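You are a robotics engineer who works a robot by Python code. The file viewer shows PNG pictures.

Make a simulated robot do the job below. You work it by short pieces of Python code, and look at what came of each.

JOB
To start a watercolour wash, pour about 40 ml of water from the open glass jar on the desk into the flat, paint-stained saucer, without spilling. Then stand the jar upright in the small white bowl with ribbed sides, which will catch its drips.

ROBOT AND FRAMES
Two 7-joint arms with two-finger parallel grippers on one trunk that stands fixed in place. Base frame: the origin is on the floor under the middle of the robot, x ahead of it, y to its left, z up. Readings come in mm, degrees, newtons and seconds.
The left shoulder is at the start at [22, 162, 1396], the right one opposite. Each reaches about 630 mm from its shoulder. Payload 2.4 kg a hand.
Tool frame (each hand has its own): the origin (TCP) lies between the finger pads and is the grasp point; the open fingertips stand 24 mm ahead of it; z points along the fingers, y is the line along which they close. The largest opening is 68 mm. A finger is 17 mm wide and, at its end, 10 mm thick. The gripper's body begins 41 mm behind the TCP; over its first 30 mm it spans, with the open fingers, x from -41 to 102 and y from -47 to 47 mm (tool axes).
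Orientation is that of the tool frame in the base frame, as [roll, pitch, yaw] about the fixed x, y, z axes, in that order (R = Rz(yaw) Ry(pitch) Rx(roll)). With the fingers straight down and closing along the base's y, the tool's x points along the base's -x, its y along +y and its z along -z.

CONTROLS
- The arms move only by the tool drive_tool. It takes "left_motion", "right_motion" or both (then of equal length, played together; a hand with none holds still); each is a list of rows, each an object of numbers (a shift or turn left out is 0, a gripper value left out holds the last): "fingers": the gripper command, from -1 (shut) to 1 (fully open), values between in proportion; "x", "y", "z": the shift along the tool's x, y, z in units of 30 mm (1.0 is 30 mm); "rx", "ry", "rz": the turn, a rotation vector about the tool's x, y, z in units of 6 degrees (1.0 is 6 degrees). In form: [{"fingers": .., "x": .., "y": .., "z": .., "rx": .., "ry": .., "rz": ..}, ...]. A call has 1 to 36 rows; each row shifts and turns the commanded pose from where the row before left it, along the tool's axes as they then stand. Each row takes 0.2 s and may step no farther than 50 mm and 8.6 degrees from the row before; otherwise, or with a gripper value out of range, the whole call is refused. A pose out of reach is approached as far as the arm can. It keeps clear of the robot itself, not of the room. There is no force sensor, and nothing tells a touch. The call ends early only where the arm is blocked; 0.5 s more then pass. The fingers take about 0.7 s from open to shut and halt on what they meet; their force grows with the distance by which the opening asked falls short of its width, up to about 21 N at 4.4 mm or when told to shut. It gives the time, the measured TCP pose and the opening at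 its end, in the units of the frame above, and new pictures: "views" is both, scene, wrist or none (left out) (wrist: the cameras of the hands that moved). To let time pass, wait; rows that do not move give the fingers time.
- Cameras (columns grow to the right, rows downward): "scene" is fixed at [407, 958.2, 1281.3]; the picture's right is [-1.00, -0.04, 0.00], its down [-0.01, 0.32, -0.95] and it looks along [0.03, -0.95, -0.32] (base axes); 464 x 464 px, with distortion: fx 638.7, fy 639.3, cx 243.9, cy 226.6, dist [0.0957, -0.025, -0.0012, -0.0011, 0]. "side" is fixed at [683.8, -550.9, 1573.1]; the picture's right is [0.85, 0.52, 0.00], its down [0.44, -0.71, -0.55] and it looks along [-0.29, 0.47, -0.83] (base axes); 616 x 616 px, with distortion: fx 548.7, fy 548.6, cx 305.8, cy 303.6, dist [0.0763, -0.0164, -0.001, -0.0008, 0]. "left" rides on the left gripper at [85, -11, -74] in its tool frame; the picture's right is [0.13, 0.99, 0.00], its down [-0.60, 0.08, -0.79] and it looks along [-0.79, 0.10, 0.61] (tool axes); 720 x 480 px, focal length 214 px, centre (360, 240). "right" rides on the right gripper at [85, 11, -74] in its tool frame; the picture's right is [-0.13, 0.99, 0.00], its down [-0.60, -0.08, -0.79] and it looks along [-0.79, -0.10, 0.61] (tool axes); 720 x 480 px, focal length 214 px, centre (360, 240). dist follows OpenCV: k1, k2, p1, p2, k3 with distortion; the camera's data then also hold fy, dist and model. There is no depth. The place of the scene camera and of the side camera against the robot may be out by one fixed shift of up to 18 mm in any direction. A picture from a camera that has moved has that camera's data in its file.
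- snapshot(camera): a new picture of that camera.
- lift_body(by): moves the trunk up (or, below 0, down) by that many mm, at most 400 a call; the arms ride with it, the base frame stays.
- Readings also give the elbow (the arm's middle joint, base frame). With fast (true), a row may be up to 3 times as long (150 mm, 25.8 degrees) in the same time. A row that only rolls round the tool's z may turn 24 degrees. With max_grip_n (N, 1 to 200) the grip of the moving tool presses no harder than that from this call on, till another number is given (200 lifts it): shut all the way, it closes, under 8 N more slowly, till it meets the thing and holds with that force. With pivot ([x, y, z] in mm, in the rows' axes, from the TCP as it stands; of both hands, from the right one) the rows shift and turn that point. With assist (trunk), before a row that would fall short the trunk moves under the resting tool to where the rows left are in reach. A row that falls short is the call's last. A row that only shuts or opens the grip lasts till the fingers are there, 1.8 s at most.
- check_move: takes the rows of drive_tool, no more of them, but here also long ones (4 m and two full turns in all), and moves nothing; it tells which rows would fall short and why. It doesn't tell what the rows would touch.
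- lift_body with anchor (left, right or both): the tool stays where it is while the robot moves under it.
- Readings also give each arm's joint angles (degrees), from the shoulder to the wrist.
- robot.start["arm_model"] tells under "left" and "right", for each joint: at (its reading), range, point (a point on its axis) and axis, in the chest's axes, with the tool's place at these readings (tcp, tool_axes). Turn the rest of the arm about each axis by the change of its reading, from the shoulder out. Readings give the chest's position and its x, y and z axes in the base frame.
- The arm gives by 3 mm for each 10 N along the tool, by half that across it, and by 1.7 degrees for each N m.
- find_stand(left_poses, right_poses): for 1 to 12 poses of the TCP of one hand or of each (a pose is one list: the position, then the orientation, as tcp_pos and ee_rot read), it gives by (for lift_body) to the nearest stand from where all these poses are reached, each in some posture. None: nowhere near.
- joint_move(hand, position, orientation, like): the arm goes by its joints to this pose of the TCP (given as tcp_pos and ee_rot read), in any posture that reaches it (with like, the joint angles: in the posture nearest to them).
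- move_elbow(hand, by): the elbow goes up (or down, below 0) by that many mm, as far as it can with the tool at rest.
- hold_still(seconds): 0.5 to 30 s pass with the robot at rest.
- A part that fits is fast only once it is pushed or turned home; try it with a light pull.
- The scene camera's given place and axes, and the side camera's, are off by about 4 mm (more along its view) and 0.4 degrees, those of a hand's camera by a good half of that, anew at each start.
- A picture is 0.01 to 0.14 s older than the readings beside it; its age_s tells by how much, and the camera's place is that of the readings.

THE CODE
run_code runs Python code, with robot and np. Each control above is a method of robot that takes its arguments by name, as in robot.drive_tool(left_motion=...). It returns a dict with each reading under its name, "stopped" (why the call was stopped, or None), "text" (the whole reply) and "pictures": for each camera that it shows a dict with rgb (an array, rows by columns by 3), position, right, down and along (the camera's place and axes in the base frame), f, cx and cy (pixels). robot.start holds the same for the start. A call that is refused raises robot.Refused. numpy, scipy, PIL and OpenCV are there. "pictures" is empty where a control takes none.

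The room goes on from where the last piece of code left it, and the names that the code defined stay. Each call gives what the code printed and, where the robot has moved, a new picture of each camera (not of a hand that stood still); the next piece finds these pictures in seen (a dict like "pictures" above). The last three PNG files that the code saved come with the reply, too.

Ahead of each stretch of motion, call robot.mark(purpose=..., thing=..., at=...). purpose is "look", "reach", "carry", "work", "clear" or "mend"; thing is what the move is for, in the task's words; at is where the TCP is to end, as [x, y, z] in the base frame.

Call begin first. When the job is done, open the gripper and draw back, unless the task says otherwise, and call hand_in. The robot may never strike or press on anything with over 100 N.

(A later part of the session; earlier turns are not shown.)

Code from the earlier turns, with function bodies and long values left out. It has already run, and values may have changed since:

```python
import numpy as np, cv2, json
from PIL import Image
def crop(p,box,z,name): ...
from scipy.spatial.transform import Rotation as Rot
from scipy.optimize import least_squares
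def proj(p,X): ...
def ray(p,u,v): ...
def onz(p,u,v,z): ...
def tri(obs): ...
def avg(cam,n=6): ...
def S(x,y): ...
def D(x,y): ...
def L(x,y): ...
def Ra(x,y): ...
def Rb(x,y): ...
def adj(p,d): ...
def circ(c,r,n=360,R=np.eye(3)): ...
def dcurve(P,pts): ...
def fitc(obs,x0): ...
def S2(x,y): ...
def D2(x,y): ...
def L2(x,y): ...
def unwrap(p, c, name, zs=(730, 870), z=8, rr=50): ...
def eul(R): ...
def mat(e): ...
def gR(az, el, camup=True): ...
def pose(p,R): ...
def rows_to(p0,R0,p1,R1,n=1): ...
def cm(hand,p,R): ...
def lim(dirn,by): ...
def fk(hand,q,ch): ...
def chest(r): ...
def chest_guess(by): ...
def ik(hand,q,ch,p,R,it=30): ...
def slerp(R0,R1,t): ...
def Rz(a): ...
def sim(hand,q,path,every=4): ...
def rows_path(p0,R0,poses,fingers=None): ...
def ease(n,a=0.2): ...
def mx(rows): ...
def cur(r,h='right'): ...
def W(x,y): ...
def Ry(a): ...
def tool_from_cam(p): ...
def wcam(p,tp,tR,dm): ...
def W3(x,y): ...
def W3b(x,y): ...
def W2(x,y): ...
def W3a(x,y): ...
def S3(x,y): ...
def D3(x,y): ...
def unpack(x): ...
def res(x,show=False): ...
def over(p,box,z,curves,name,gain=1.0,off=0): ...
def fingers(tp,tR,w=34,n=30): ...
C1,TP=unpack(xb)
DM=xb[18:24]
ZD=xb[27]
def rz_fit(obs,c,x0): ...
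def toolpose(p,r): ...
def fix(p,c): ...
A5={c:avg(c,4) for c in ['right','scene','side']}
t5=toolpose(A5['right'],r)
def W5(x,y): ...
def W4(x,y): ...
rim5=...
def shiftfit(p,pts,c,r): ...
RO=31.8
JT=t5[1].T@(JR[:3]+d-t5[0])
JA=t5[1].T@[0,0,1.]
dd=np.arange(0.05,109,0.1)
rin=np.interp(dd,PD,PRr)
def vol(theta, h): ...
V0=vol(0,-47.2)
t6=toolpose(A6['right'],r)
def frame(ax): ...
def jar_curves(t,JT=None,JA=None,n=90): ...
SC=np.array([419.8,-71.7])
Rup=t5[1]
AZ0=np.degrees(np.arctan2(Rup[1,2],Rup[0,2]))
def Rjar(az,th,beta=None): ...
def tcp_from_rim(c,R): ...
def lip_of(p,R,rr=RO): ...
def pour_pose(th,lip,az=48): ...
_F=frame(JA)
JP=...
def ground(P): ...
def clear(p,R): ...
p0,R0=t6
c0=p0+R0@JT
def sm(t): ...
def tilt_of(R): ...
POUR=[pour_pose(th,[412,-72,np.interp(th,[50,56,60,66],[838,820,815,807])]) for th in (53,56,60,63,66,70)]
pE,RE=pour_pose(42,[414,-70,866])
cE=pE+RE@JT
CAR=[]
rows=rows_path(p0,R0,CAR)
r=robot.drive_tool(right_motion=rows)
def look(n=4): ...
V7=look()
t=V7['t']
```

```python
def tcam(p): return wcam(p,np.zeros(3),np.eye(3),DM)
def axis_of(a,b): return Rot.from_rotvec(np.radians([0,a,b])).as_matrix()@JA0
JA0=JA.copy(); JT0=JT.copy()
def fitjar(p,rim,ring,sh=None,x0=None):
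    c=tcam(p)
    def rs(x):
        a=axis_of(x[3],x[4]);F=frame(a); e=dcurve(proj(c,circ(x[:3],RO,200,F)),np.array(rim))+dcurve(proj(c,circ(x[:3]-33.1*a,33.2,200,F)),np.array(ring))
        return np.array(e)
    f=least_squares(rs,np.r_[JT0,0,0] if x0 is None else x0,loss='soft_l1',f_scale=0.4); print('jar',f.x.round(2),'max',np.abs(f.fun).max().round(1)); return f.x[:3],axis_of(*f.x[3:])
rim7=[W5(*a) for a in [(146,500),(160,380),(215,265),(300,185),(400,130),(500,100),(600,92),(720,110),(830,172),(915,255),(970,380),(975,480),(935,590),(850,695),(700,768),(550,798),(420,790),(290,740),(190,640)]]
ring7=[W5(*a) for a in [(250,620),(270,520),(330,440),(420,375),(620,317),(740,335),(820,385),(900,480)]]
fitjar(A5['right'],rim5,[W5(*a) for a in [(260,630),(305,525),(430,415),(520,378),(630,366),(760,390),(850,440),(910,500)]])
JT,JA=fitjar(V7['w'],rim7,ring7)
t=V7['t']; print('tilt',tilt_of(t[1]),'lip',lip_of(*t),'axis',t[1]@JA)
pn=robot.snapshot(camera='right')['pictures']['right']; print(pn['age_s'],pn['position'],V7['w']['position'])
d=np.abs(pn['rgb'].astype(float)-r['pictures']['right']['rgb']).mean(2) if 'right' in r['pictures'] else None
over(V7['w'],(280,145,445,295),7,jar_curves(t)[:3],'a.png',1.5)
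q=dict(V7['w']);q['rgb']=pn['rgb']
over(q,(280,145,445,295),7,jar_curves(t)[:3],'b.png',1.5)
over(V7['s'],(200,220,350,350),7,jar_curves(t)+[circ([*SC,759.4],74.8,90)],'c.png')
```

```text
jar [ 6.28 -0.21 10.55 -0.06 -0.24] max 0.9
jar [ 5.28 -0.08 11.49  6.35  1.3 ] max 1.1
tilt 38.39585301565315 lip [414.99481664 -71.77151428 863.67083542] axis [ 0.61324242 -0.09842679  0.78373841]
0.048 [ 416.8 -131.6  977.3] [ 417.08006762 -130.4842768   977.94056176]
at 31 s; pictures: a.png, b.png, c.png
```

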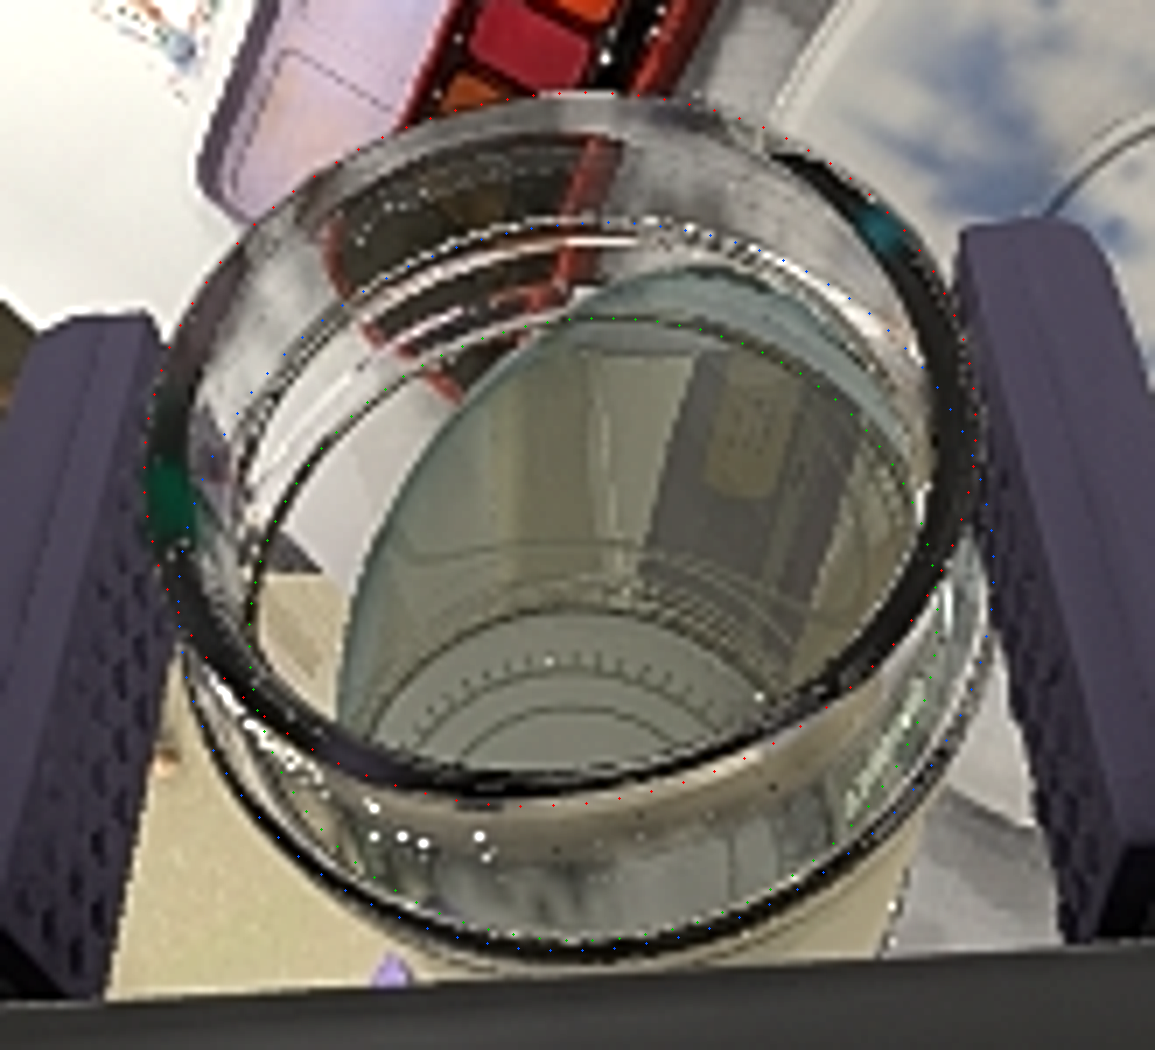

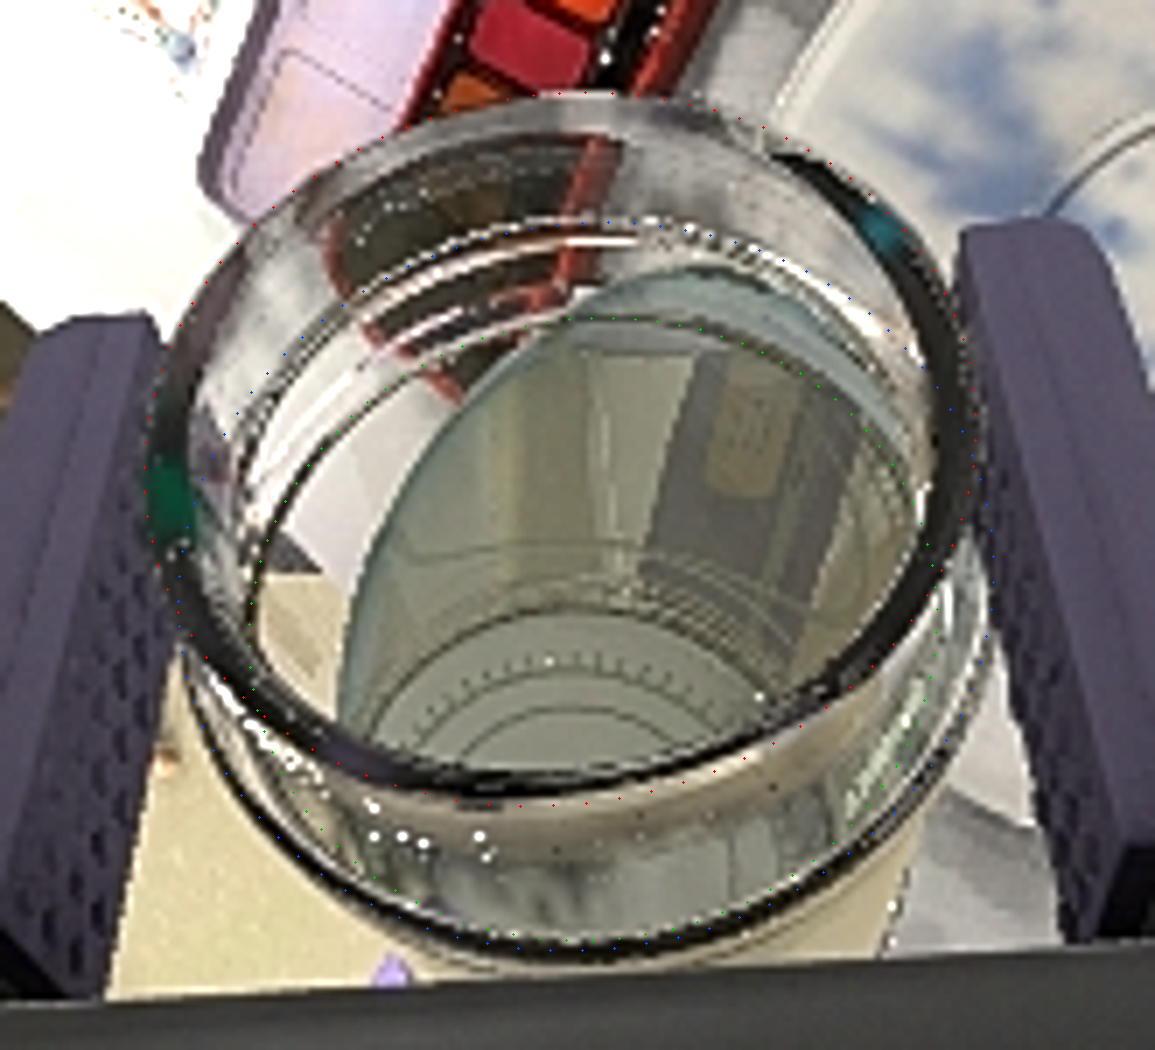

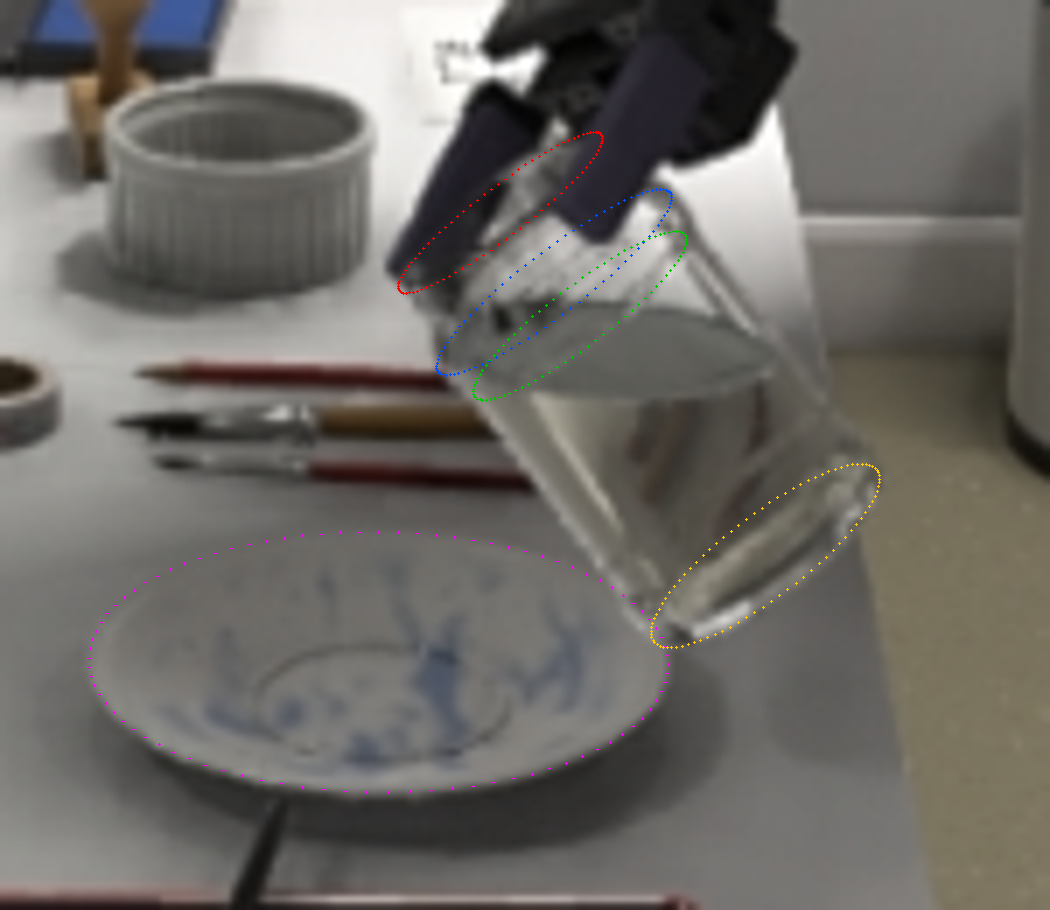

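```python
def water_curve(c,a,h,n=200):
    u=np.array([0,0,-1.])+a*a[2]; u/=np.linalg.norm(u); w=np.cross(a,u); st,ct=-u[2],a[2]
    out=[]
    for ps in np.linspace(-np.pi,np.pi,n):
        g=-dd*ct-rin*np.cos(ps)*st-h; i=np.argmax(g<0) if (g<0).any() else len(dd)-1
        out.append(c-dd[i]*a+rin[i]*(np.cos(ps)*u+np.sin(ps)*w))
    return np.array(out)
def fitwater(V,obs):
    t=V['t']; c=t[0]+t[1]@JT; a=t[1]@JA; th=tilt_of(t[1])
    hs=np.arange(-50,-15,0.1)
    from scipy.optimize import minimize_scalar
    E=lambda h:np.concatenate([dcurve(proj(V[k],water_curve(c,a,h)),np.array(p)) for k,p in obs])
    h=minimize_scalar(lambda h:(E(h)**2).sum(),bounds=(-50,-15),method='bounded',options=dict(xatol=0.02)).x
    print('tilt %.1f level %.1f (lip %.1f) poured %.1f'%(th,h,-29*np.sin(np.radians(th)),V0-vol(th,h)),E(h).round(1)); return water_curve(c,a,h,90)
wc=fitwater(V7,[('w',[W5(*a) for a in [(338,715),(350,600),(400,490),(470,395),(560,320),(640,275),(700,266),(780,290)]])])
def S7(x,y): return (200+x/7,220+y/7)
fitwater(V7,[('s',[S7(*a) for a in [(620,303),(700,313),(778,355),(720,390),(620,399),(540,392)]])])
def jframe():
    Y=np.array([0,1.,0])-JA*JA[1];Y/=np.linalg.norm(Y); return np.cross(JA,Y),Y
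def angles(R):
    X,Y=jframe(); g=R.T@[0,0,-1.]; a=R@JA; return tilt_of(R),np.degrees(np.arctan2(g@X,g@Y)),np.degrees(np.arctan2(a[1],a[0]))
def Rtpb(th,ph,be):
    X,Y=jframe(); th,ph,be=np.radians([th,ph,be])
    a=np.array([np.sin(th)*np.cos(be),np.sin(th)*np.sin(be),np.cos(th)]); u=np.array([np.cos(th)*np.cos(be),np.cos(th)*np.sin(be),-np.sin(th)])
    ut=np.cos(ph)*Y+np.sin(ph)*X
    return np.stack([a,u,np.cross(a,u)],1)@np.stack([JA,ut,np.cross(JA,ut)],1).T
def setJP():
    global JP
    F=frame(JA); JP=np.vstack([circ(JT-d*JA,r_,48,F) for d,r_ in [(0,32),(22,37)]+[(d,36) for d in range(30,100,3)]+[(102,37),(108,37),(113,34)]])
setJP(); print(angles(t[1]),clear(*t))
def tilt_path(t,th,ph,be,lip,n,a=0.35):
    a0=np.array(angles(t[1])); l0=lip_of(*t); out=[]
    for k in ease(n,a):
        R=Rtpb(*(a0+(np.array([th,ph,be])-a0)*k)); out.append((l0+(np.array(lip)-l0)*k-lip_of(np.zeros(3),R),R))
    return out
TP1=tilt_path(t,55,37,-7,[413,-71,826],14); print([round(clear(*a)) for a in TP1])
rows=rows_path(*t,TP1); print(mx(rows),robot.check_move(right_motion=rows)['text'])
q=sim('right',r['right_joint angles'],[(p,R,chest(r)) for p,R in TP1],7)
over(V7['w'],(280,145,445,295),7,[wc],'a.png',1.5)
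```

```text
tilt 38.4 level -37.5 (lip -18.0) poured 2.0 [-0.7  0.1 -0.4 -0.3  0.1  0.5  0.5 -0.9]
tilt 38.4 level -34.3 (lip -18.0) poured -12.7 [-0.6 -0.3  0.3 -0.4 -0.3 -0.2]
(np.float64(38.39585301565315), np.float64(35.11901371891747), np.float64(-9.118333158101283)) 13.76316533568297
[13, 13, 12, 12, 10, 9, 11, 10, 13, 11, 11, 12, 11, 11]
(np.float64(2.876450979753134), np.float64(1.5944587509866728)) every row is in reach
6 [384. -77. 871.] [ 116.   67.  -73.  124.  112.  -53. -141.] err 0.0 elbow [ 205. -370.  892.] wrist [ 328. -201.  967.]
13 [387. -78. 857.] [ 114.   65.  -75.  120.  117.  -57. -142.] err 0.0 elbow [ 213. -366.  888.] wrist [ 347. -203.  959.]
at 31 s; pictures: scene, side, a.png
```

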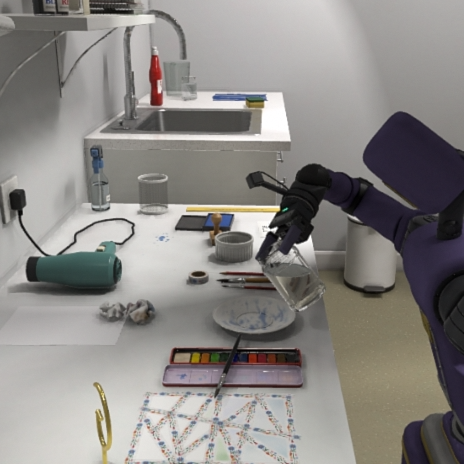

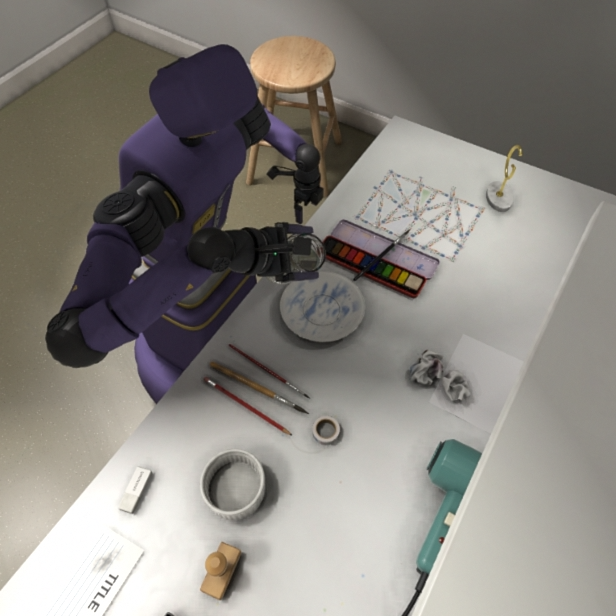

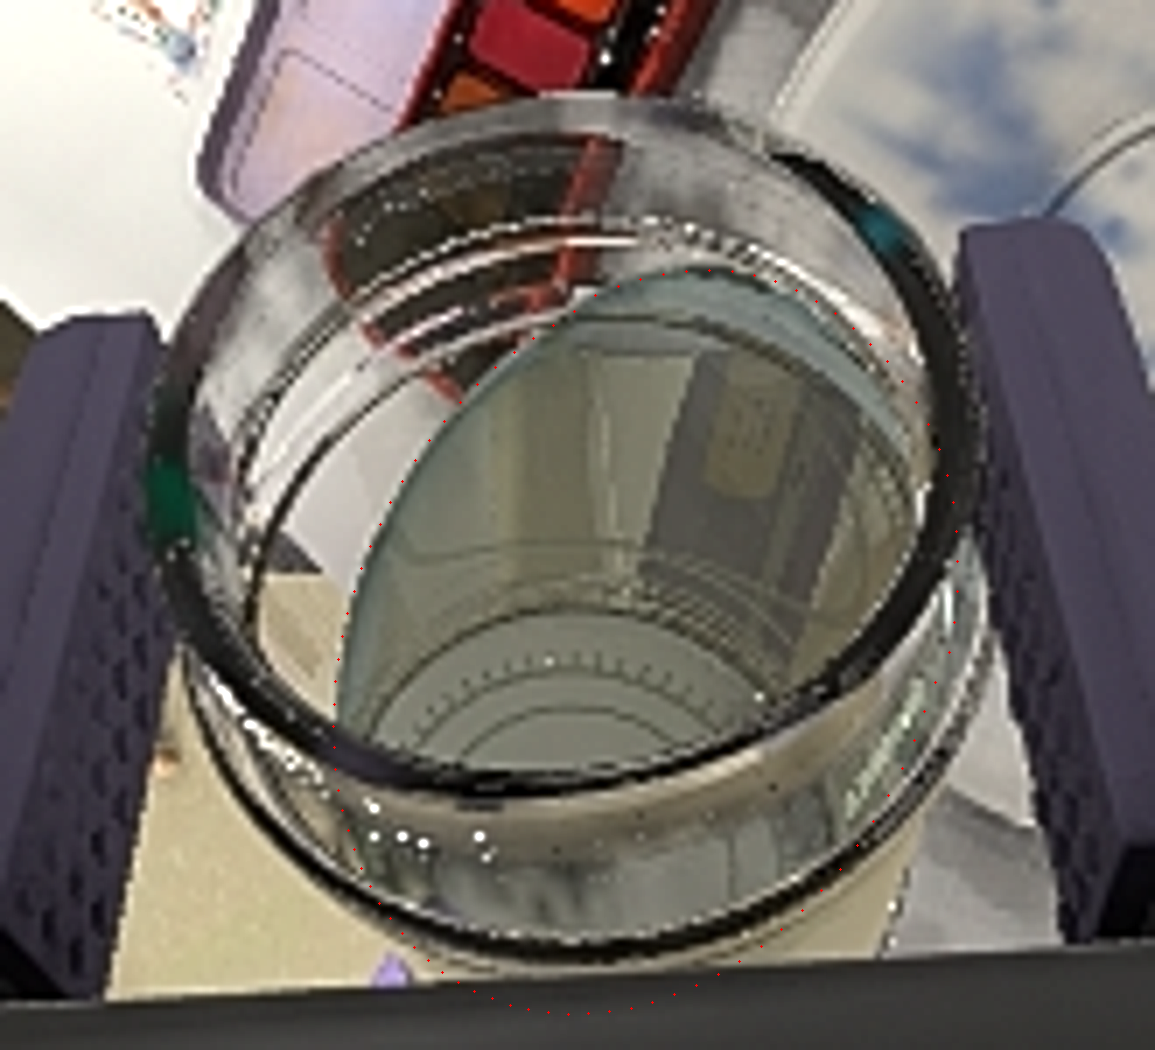

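```python
t=V7['t']
TP1=tilt_path(t,55,37,-7,[413,-71,831],14); print([round(clear(*a)) for a in TP1])
robot.mark(purpose='work',thing='pour water from the jar into the saucer',at=[float(v) for v in TP1[-1][0]])
r=robot.drive_tool(right_motion=rows_path(*t,TP1)); print(r['text'])
V8=look(); t=V8['t']; print(angles(t[1]),'lip',lip_of(*t))
over(V8['w'],(280,145,445,295),7,jar_curves(t)[:2],'a.png',1.5)
over(V8['s'],(200,220,350,350),7,[],'b.png',1.2)
over(V8['w'],(260,40,660,360),3,[],'c.png',1.3)
```

```text
[14, 13, 12, 13, 12, 11, 14, 13, 16, 15, 16, 17, 16, 16]
time_s: 34.4
left_tcp_pos: [136.9, 334.7, 490.8]
left_ee_rot: [-179.8, -0.1, 179.9]
left_opening: 67.8
left_joint angles: [-45.1, 36.1, 27.2, 120.4, 44.6, -67.7, -1.3]
left_elbow: [-61.2, 314.0, 758.9]
right_tcp_pos: [389.2, -79.8, 862.8]
right_ee_rot: [-133.5, -26.9, 5.9]
right_opening: 62.2
right_joint angles: [113.8, 64.4, -72.8, 119.8, 118.1, -58.0, -141.1]
right_elbow: [214.6, -366.0, 886.2]
right joints allow a turn about the tool's z of: [340.0, -30.0]
trunk travel left (down, up): [-84.0, 766.0]
chest position: [75.3, 0.4, 870.2]
chest axes: [[0.9554, -0.0001, -0.2953], [0.0, 1.0, -0.0003], [0.2953, 0.0003, 0.9554]]
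(np.float64(55.37234887512159), np.float64(36.9420537684146), np.float64(-6.724086443046666)) lip [413.5495883  -73.08223707 830.45915209]
at 35 s; pictures: scene, right, side, a.png, b.png, c.png
```

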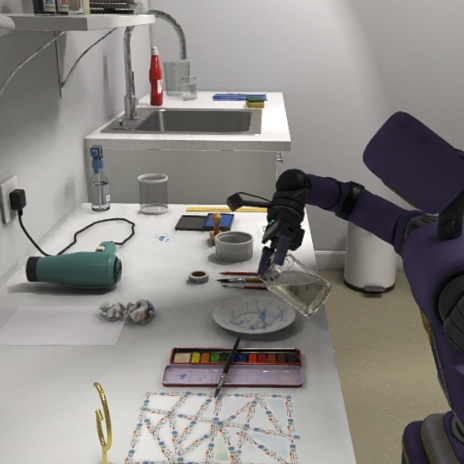

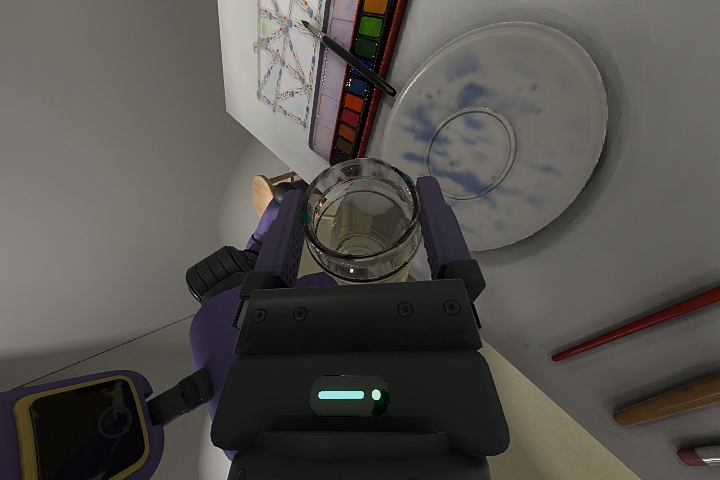

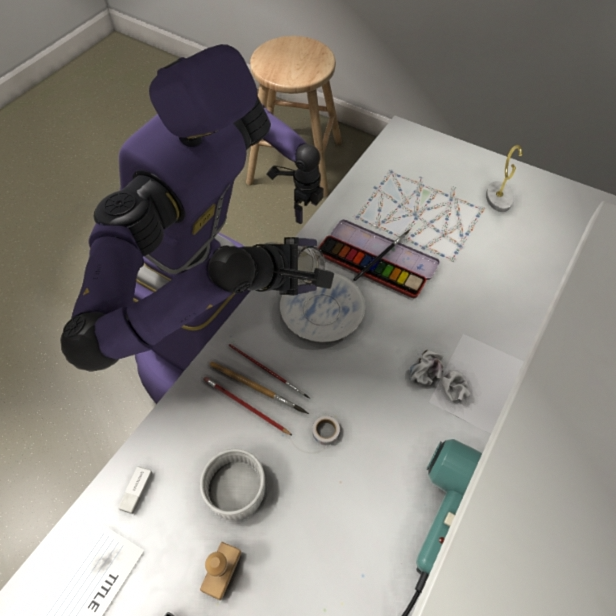

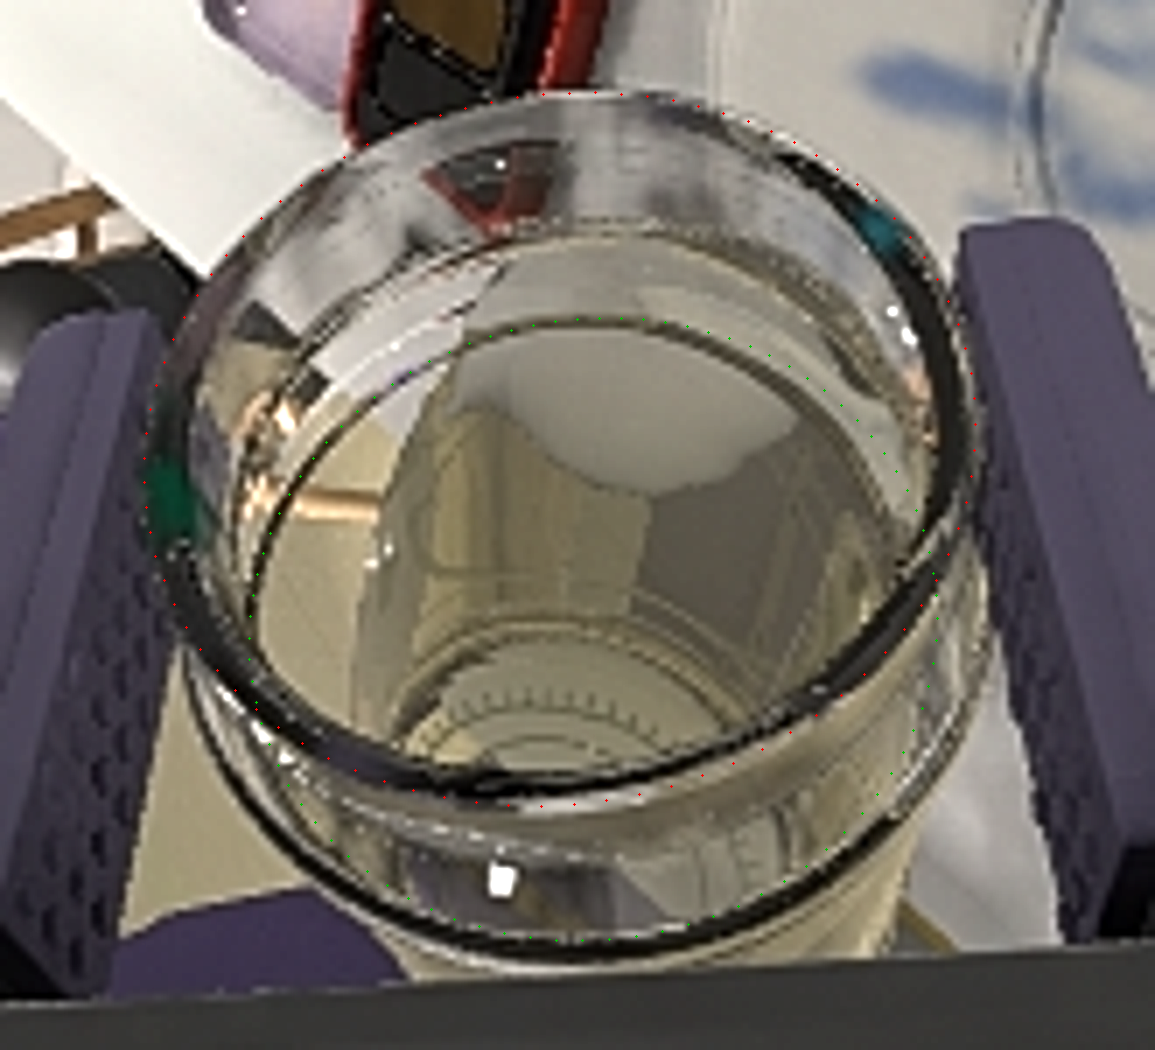

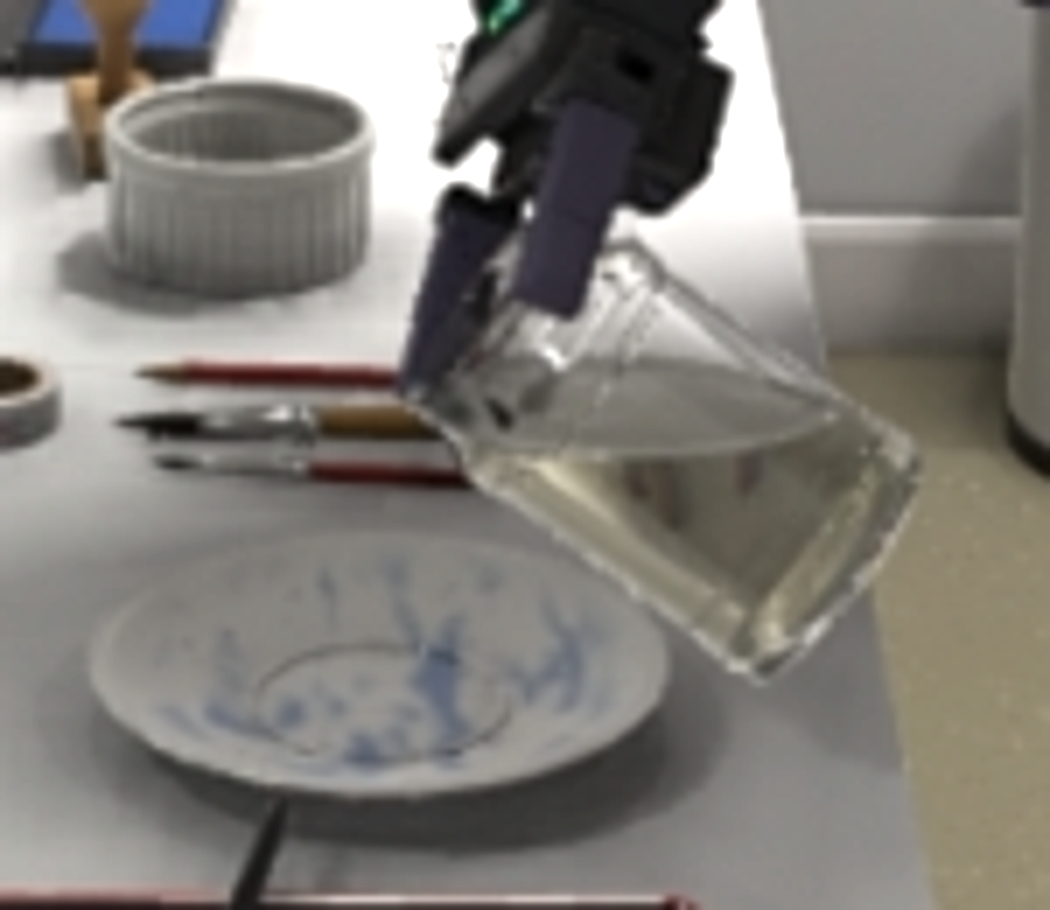

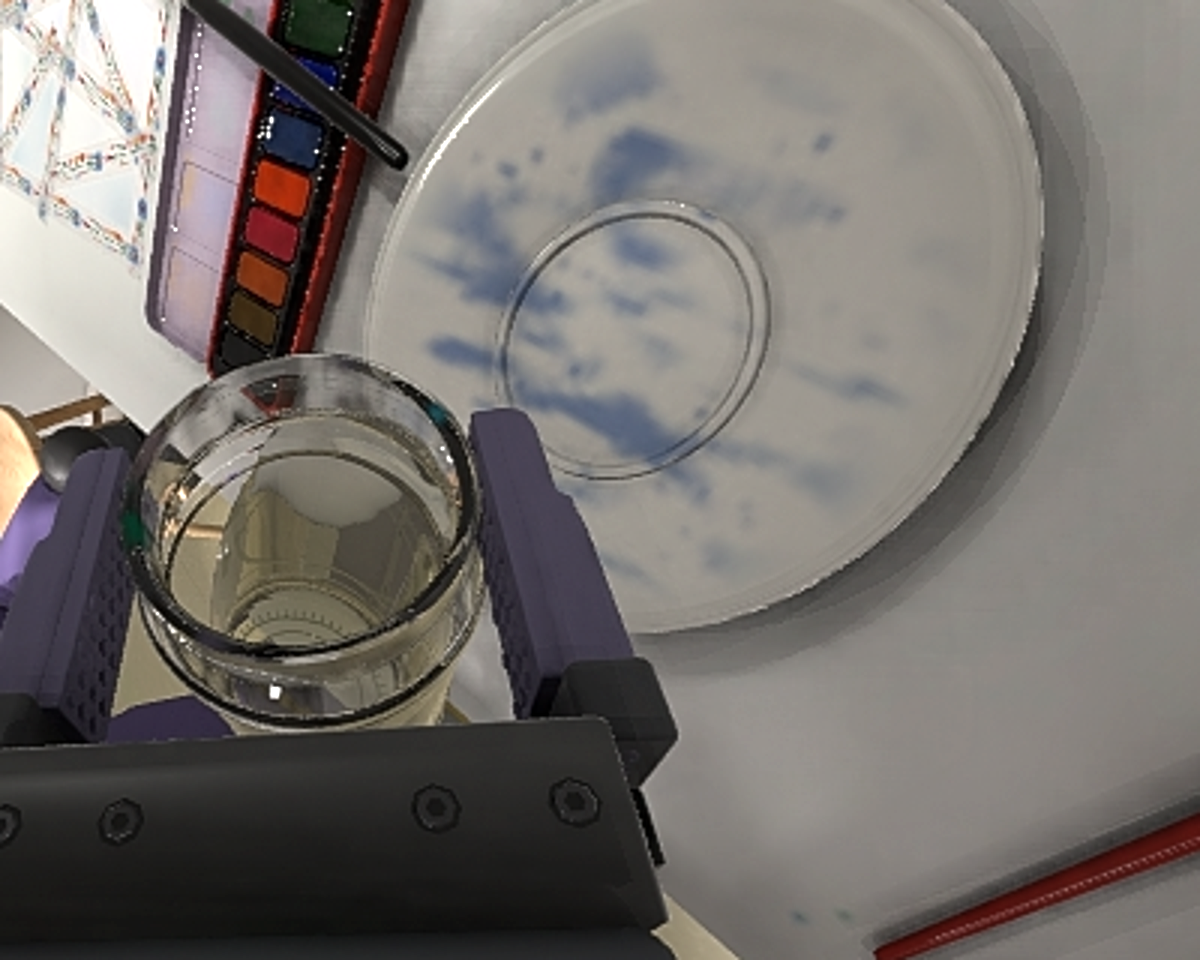

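```python
t=V8['t']
wc=fitwater(V8,[('w',[W5(*a) for a in [(352,690),(358,620),(378,530),(412,440),(440,380),(465,320),(505,265)]])])
ws=fitwater(V8,[('s',[S7(*a) for a in [(500,445),(560,453),(650,457),(750,447),(820,424),(580,358),(680,365),(780,390)]])])
over(V8['w'],(280,145,445,295),7,[wc],'a.png',1.5)
# saucer profile by matching views on a surface of revolution
def sample(p,X):
    uv=(proj(p,X.reshape(-1,3))-0.5).reshape(*X.shape[:-1],2).astype(np.float32)
    im=p['rgb'].astype(np.float32); b=(im[...,2]-im[...,0])/(im.sum(2)/3+5)
    return cv2.remap(b,uv[...,0],uv[...,1],cv2.INTER_LINEAR)
def V7c(x,y): return (260+x/3,60+y/3)
def V8c(x,y): return (260+x/3,40+y/3)
o7=[V7c(*a) for a in [(395,298),(450,212),(560,150),(660,132),(780,160),(860,240),(890,350),(870,450),(800,550),(700,612)]]
o8=[V8c(*a) for a in [(366,320),(400,185),(480,80),(580,0),(945,0),(1020,110),(1044,230),(1015,370),(930,500),(800,595),(650,635)]]
print(fitc([(V7['w'],o7),(V8['w'],o8),(C1['side'],[D(299,620),D(555,620),D(425,513),D(430,726),D(340,698),D(515,697)]),(C1['scene'],[S(851,580),S(1184,578),S(1015,505),S(1020,657)])],[420,-72,759,75]))
SV=[]
for V,o in [(V7,o7),(V8,o8)]:
    d,e=shiftfit(V['w'],o,np.r_[SC,759.4],75.0); print(d.round(1),e.round(1)); q=dict(V['w']); q['position']=q['position']-d; SV.append(q)
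views=SV+[C1['side'],C1['r0'],C1['left'],C1['scene']]
ps=np.radians(np.arange(0,360,1.0))
for r0,r1_ in [(3,28),(37,44),(42,50),(48,56),(54,64)]:
    rs=np.arange(r0,r1_,0.5); Rr_,Ps=np.meshgrid(rs,ps); line=[]
    for (i,j) in [(1,2),(1,3),(1,4),(1,5),(2,5),(3,4)]:
        best=[]
        for z in np.arange(738,762,0.25):
            X=np.stack([SC[0]+Rr_*np.cos(Ps),SC[1]+Rr_*np.sin(Ps),z+(Rr_-rs.mean())*(0.3 if r0>30 else 0)],-1)
            a,b=sample(views[i],X),sample(views[j],X); m=(X[...,0]>SC[0]-25)&(X[...,0]<SC[0]+(60 if j!=3 and i!=3 else 25))
            best.append((np.corrcoef(a[m],b[m])[0,1],z))
        line.append('%d%d: %.2f (%.2f)'%(i,j,max(best)[1],max(best)[0]))
    print(rs.mean(),line)
```

```text
tilt 55.4 level -25.8 (lip -23.9) poured -4.3 [ 0.6  0.6  0.4 -0.2 -0.4 -0.3 -0.7]
tilt 55.4 level -23.4 (lip -23.9) poured -17.7 [ 0.2  0.2  0.1 -0.7 -1.7 -1.3 -1.2 -2. ]
(array([419.9, -71.7, 758.7,  76.3]), array([-1.2,  1.7,  0.2, -0. , -0.2, -1.8, -2.1, -1.5, -0.5, -0. , -1.6,  1. , -0.3,  0.2,  1.7, -0.3,  0.6,  1.3,  1.2,  0.5,  0.1, -0.3, -0.7,  0.2, -1.1,
       -0.4, -1.4, -1. , -0.1, -0.3,  0.3]))
[-0.4 -0.2  3.1] [-1.8  1.3  0.   0.2  0.7 -0.5 -0.6 -0.1  0.4  0.5]
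[ 0.7 -1.3  2.4] [-1.4  1.2 -0.2  0.2  1.  -1.3 -0.3  0.5  0.6  0.  -0.1]
15.25 ['12: 750.25 (0.96)', '13: 745.50 (0.93)', '14: 745.25 (0.97)', '15: 745.00 (0.93)', '25: 745.50 (0.99)', '34: 746.00 (0.97)']
40.25 ['12: 753.25 (0.97)', '13: 747.75 (0.97)', '14: 747.50 (0.97)', '15: 748.25 (0.89)', '25: 748.75 (0.94)', '34: 747.75 (1.00)']
45.75 ['12: 753.75 (0.96)', '13: 749.50 (0.96)', '14: 749.00 (0.96)', '15: 749.50 (0.89)', '25: 750.00 (0.93)', '34: 750.00 (0.99)']
51.75 ['12: 754.50 (0.93)', '13: 751.50 (0.96)', '14: 751.25 (0.94)', '15: 751.25 (0.76)', '25: 751.50 (0.86)', '34: 752.25 (0.99)']
58.75 ['12: 756.50 (0.94)', '13: 754.25 (0.93)', '14: 753.50 (0.94)', '15: 753.25 (0.82)', '25: 753.75 (0.85)', '34: 754.25 (0.99)']
at 35 s; pictures: a.png
```

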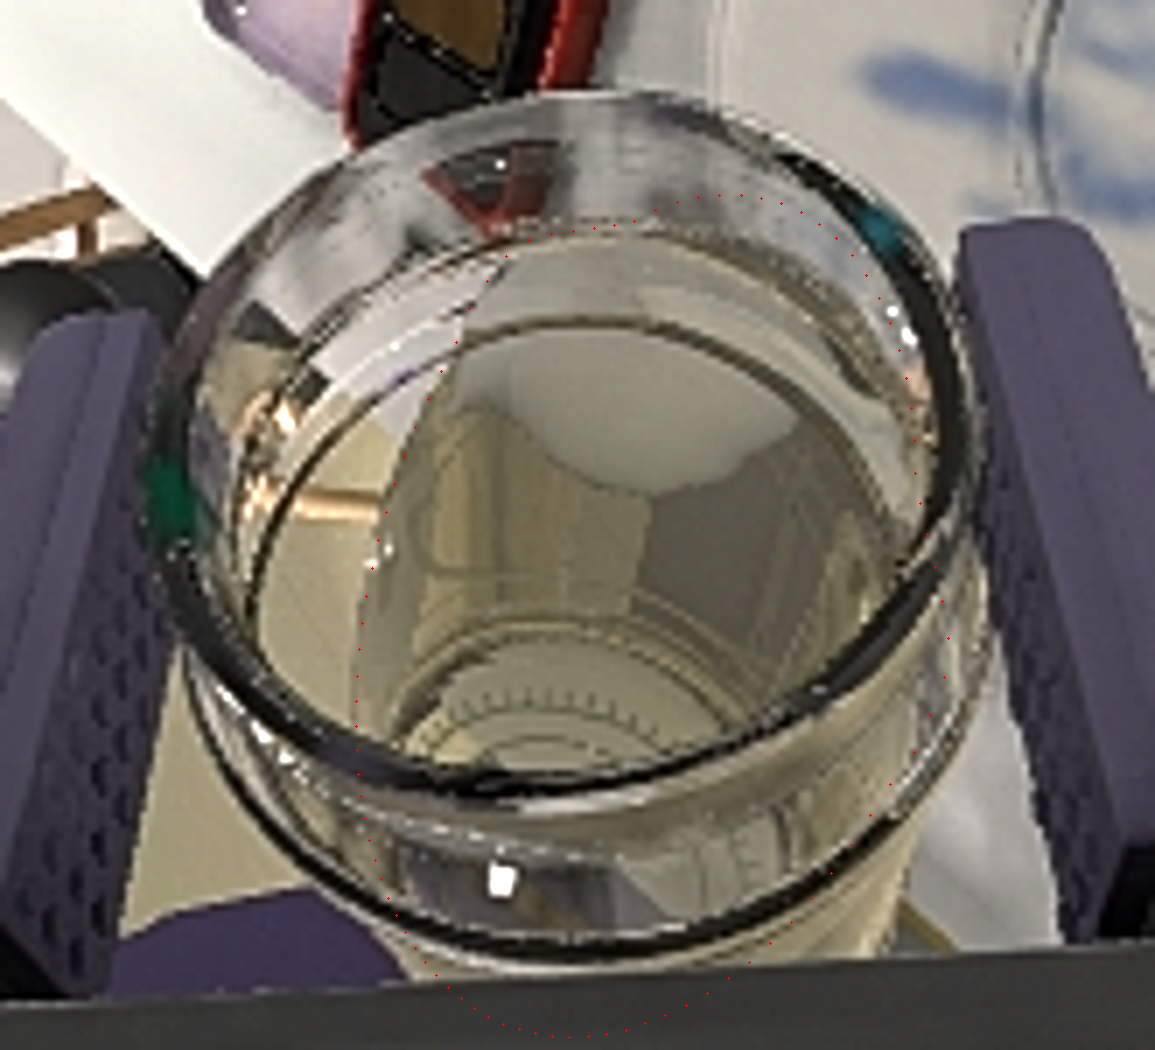

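```python
t=V8['t']
TP2=tilt_path(t,61,38,-7,[413,-71.5,816],12); print([round(clear(*a)) for a in TP2])
robot.mark(purpose='work',thing='pour water from the jar into the saucer',at=[float(v) for v in TP2[-1][0]])
r=robot.drive_tool(right_motion=rows_path(*t,TP2),views='both'); print(r['text']); rp=r
crop(r['pictures']['right'],(260,0,660,320),3,'a.png')
crop(r['pictures']['scene'],(200,220,350,350),7,'b.png')
```

```text
[16, 15, 15, 16, 15, 14, 13, 14, 13, 12, 12, 12]
time_s: 37.6
left_tcp_pos: [136.9, 334.7, 490.8]
left_ee_rot: [-179.8, -0.1, 179.9]
left_opening: 67.8
left_joint angles: [-45.4, 36.1, 27.7, 120.9, 44.8, -67.9, -1.3]
left_elbow: [-62.4, 313.5, 755.0]
right_tcp_pos: [390.3, -78.5, 850.4]
right_ee_rot: [-133.3, -21.3, 5.0]
right_opening: 62.2
right_joint angles: [115.8, 63.2, -76.9, 117.7, 120.6, -58.9, -139.9]
right_elbow: [220.1, -362.1, 889.8]
right joints allow a turn about the tool's z of: [340.0, -30.0]
trunk travel left (down, up): [-84.0, 766.0]
chest position: [76.0, -0.7, 870.0]
chest axes: [[0.9548, -0.0001, -0.2974], [0.0, 1.0, -0.0003], [0.2974, 0.0003, 0.9548]]
at 38 s; pictures: scene, right, side, a.png, b.png
```

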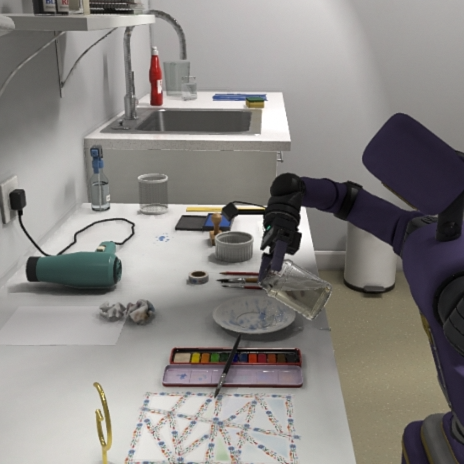

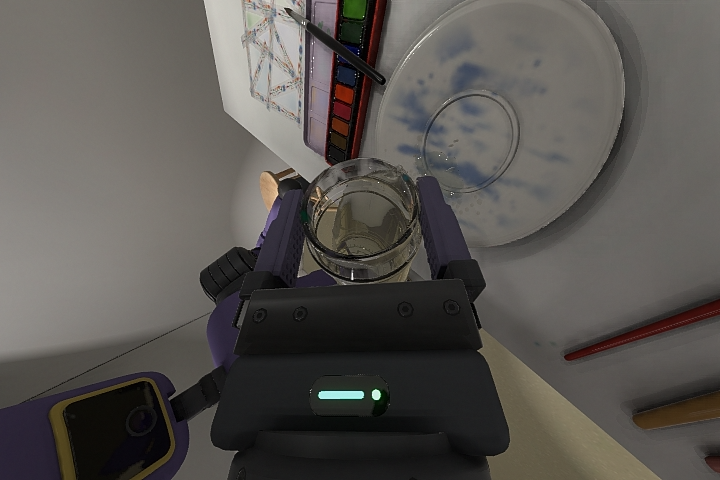

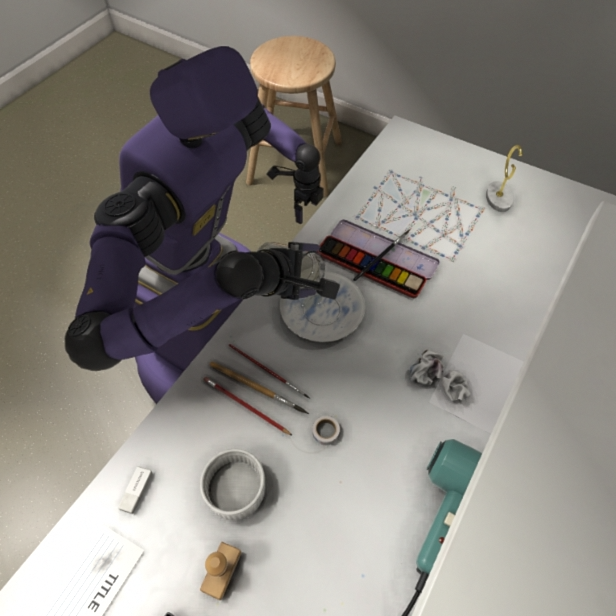

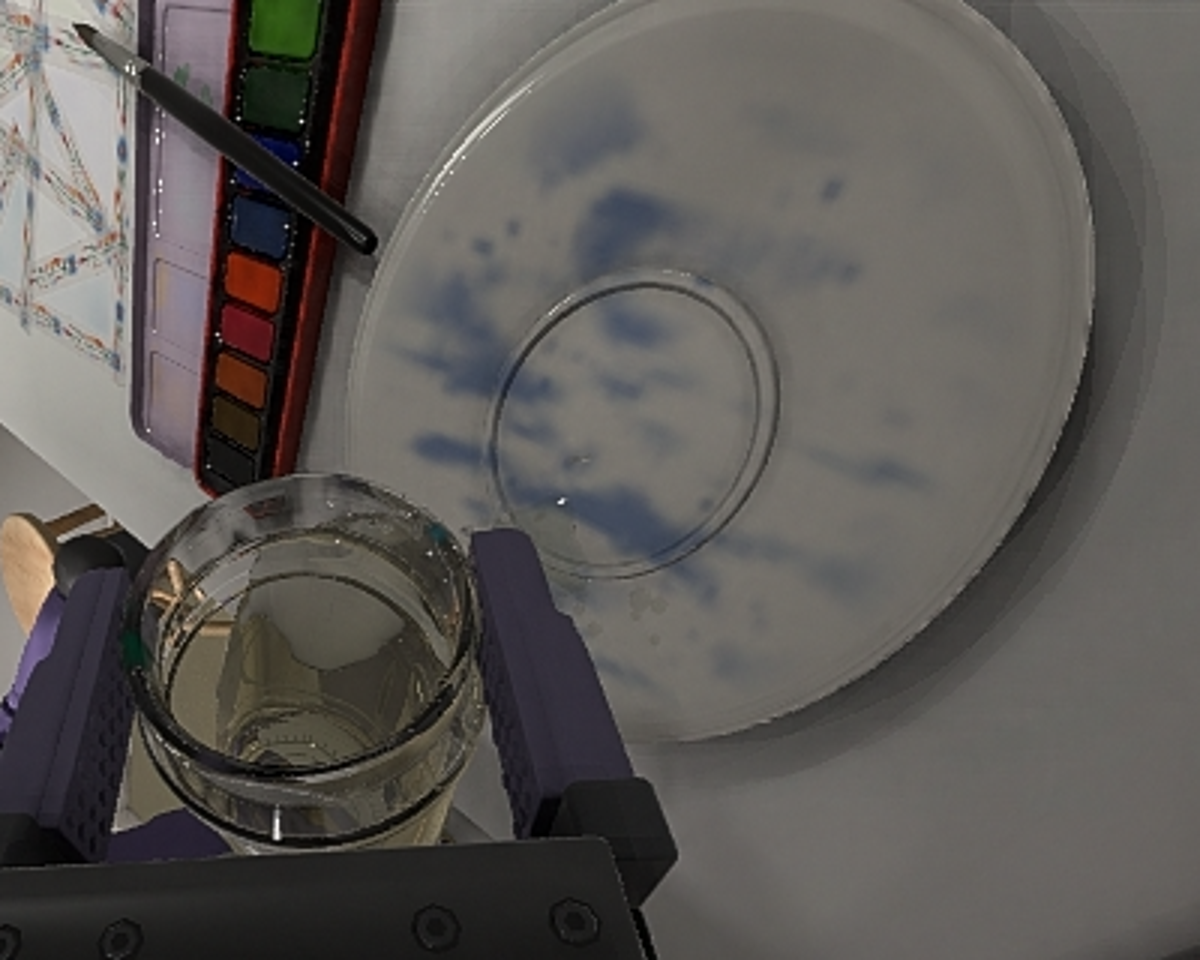

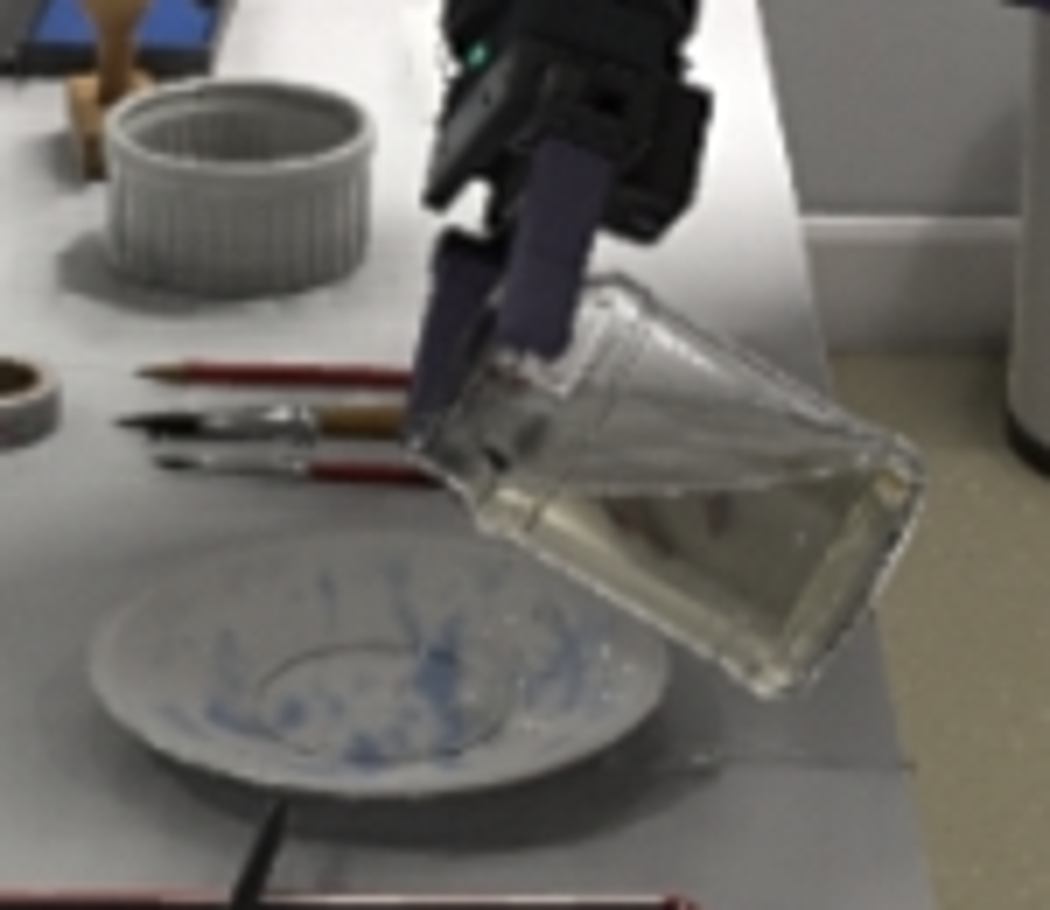

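```python
SEEN9={k:dict(v) for k,v in seen.items()}
def enh(p,box,z,name,lo,hi):
    im=np.array(Image.fromarray(p['rgb']).crop(box).resize(((box[2]-box[0])*z,(box[3]-box[1])*z),Image.BICUBIC)).astype(float)
    im=np.clip((im-lo)*255/(hi-lo),0,255).astype(np.uint8)
    if name: Image.fromarray(im).save(name)
    return im
Image.fromarray(np.vstack([enh(rp['pictures']['scene'],(230,270,350,345),9,None,40,190),enh(seen['scene'],(230,270,350,345),9,None,40,190)])).save('a.png')
Image.fromarray(np.hstack([enh(rp['pictures']['right'],(380,110,520,270),5,None,30,150),enh(seen['right'],(380,110,520,270),5,None,30,150)])).save('b.png')
enh(seen['side'],(235,235,375,355),8,'c.png',30,200)
```

```text
at 38 s; pictures: a.png, b.png, c.png
```

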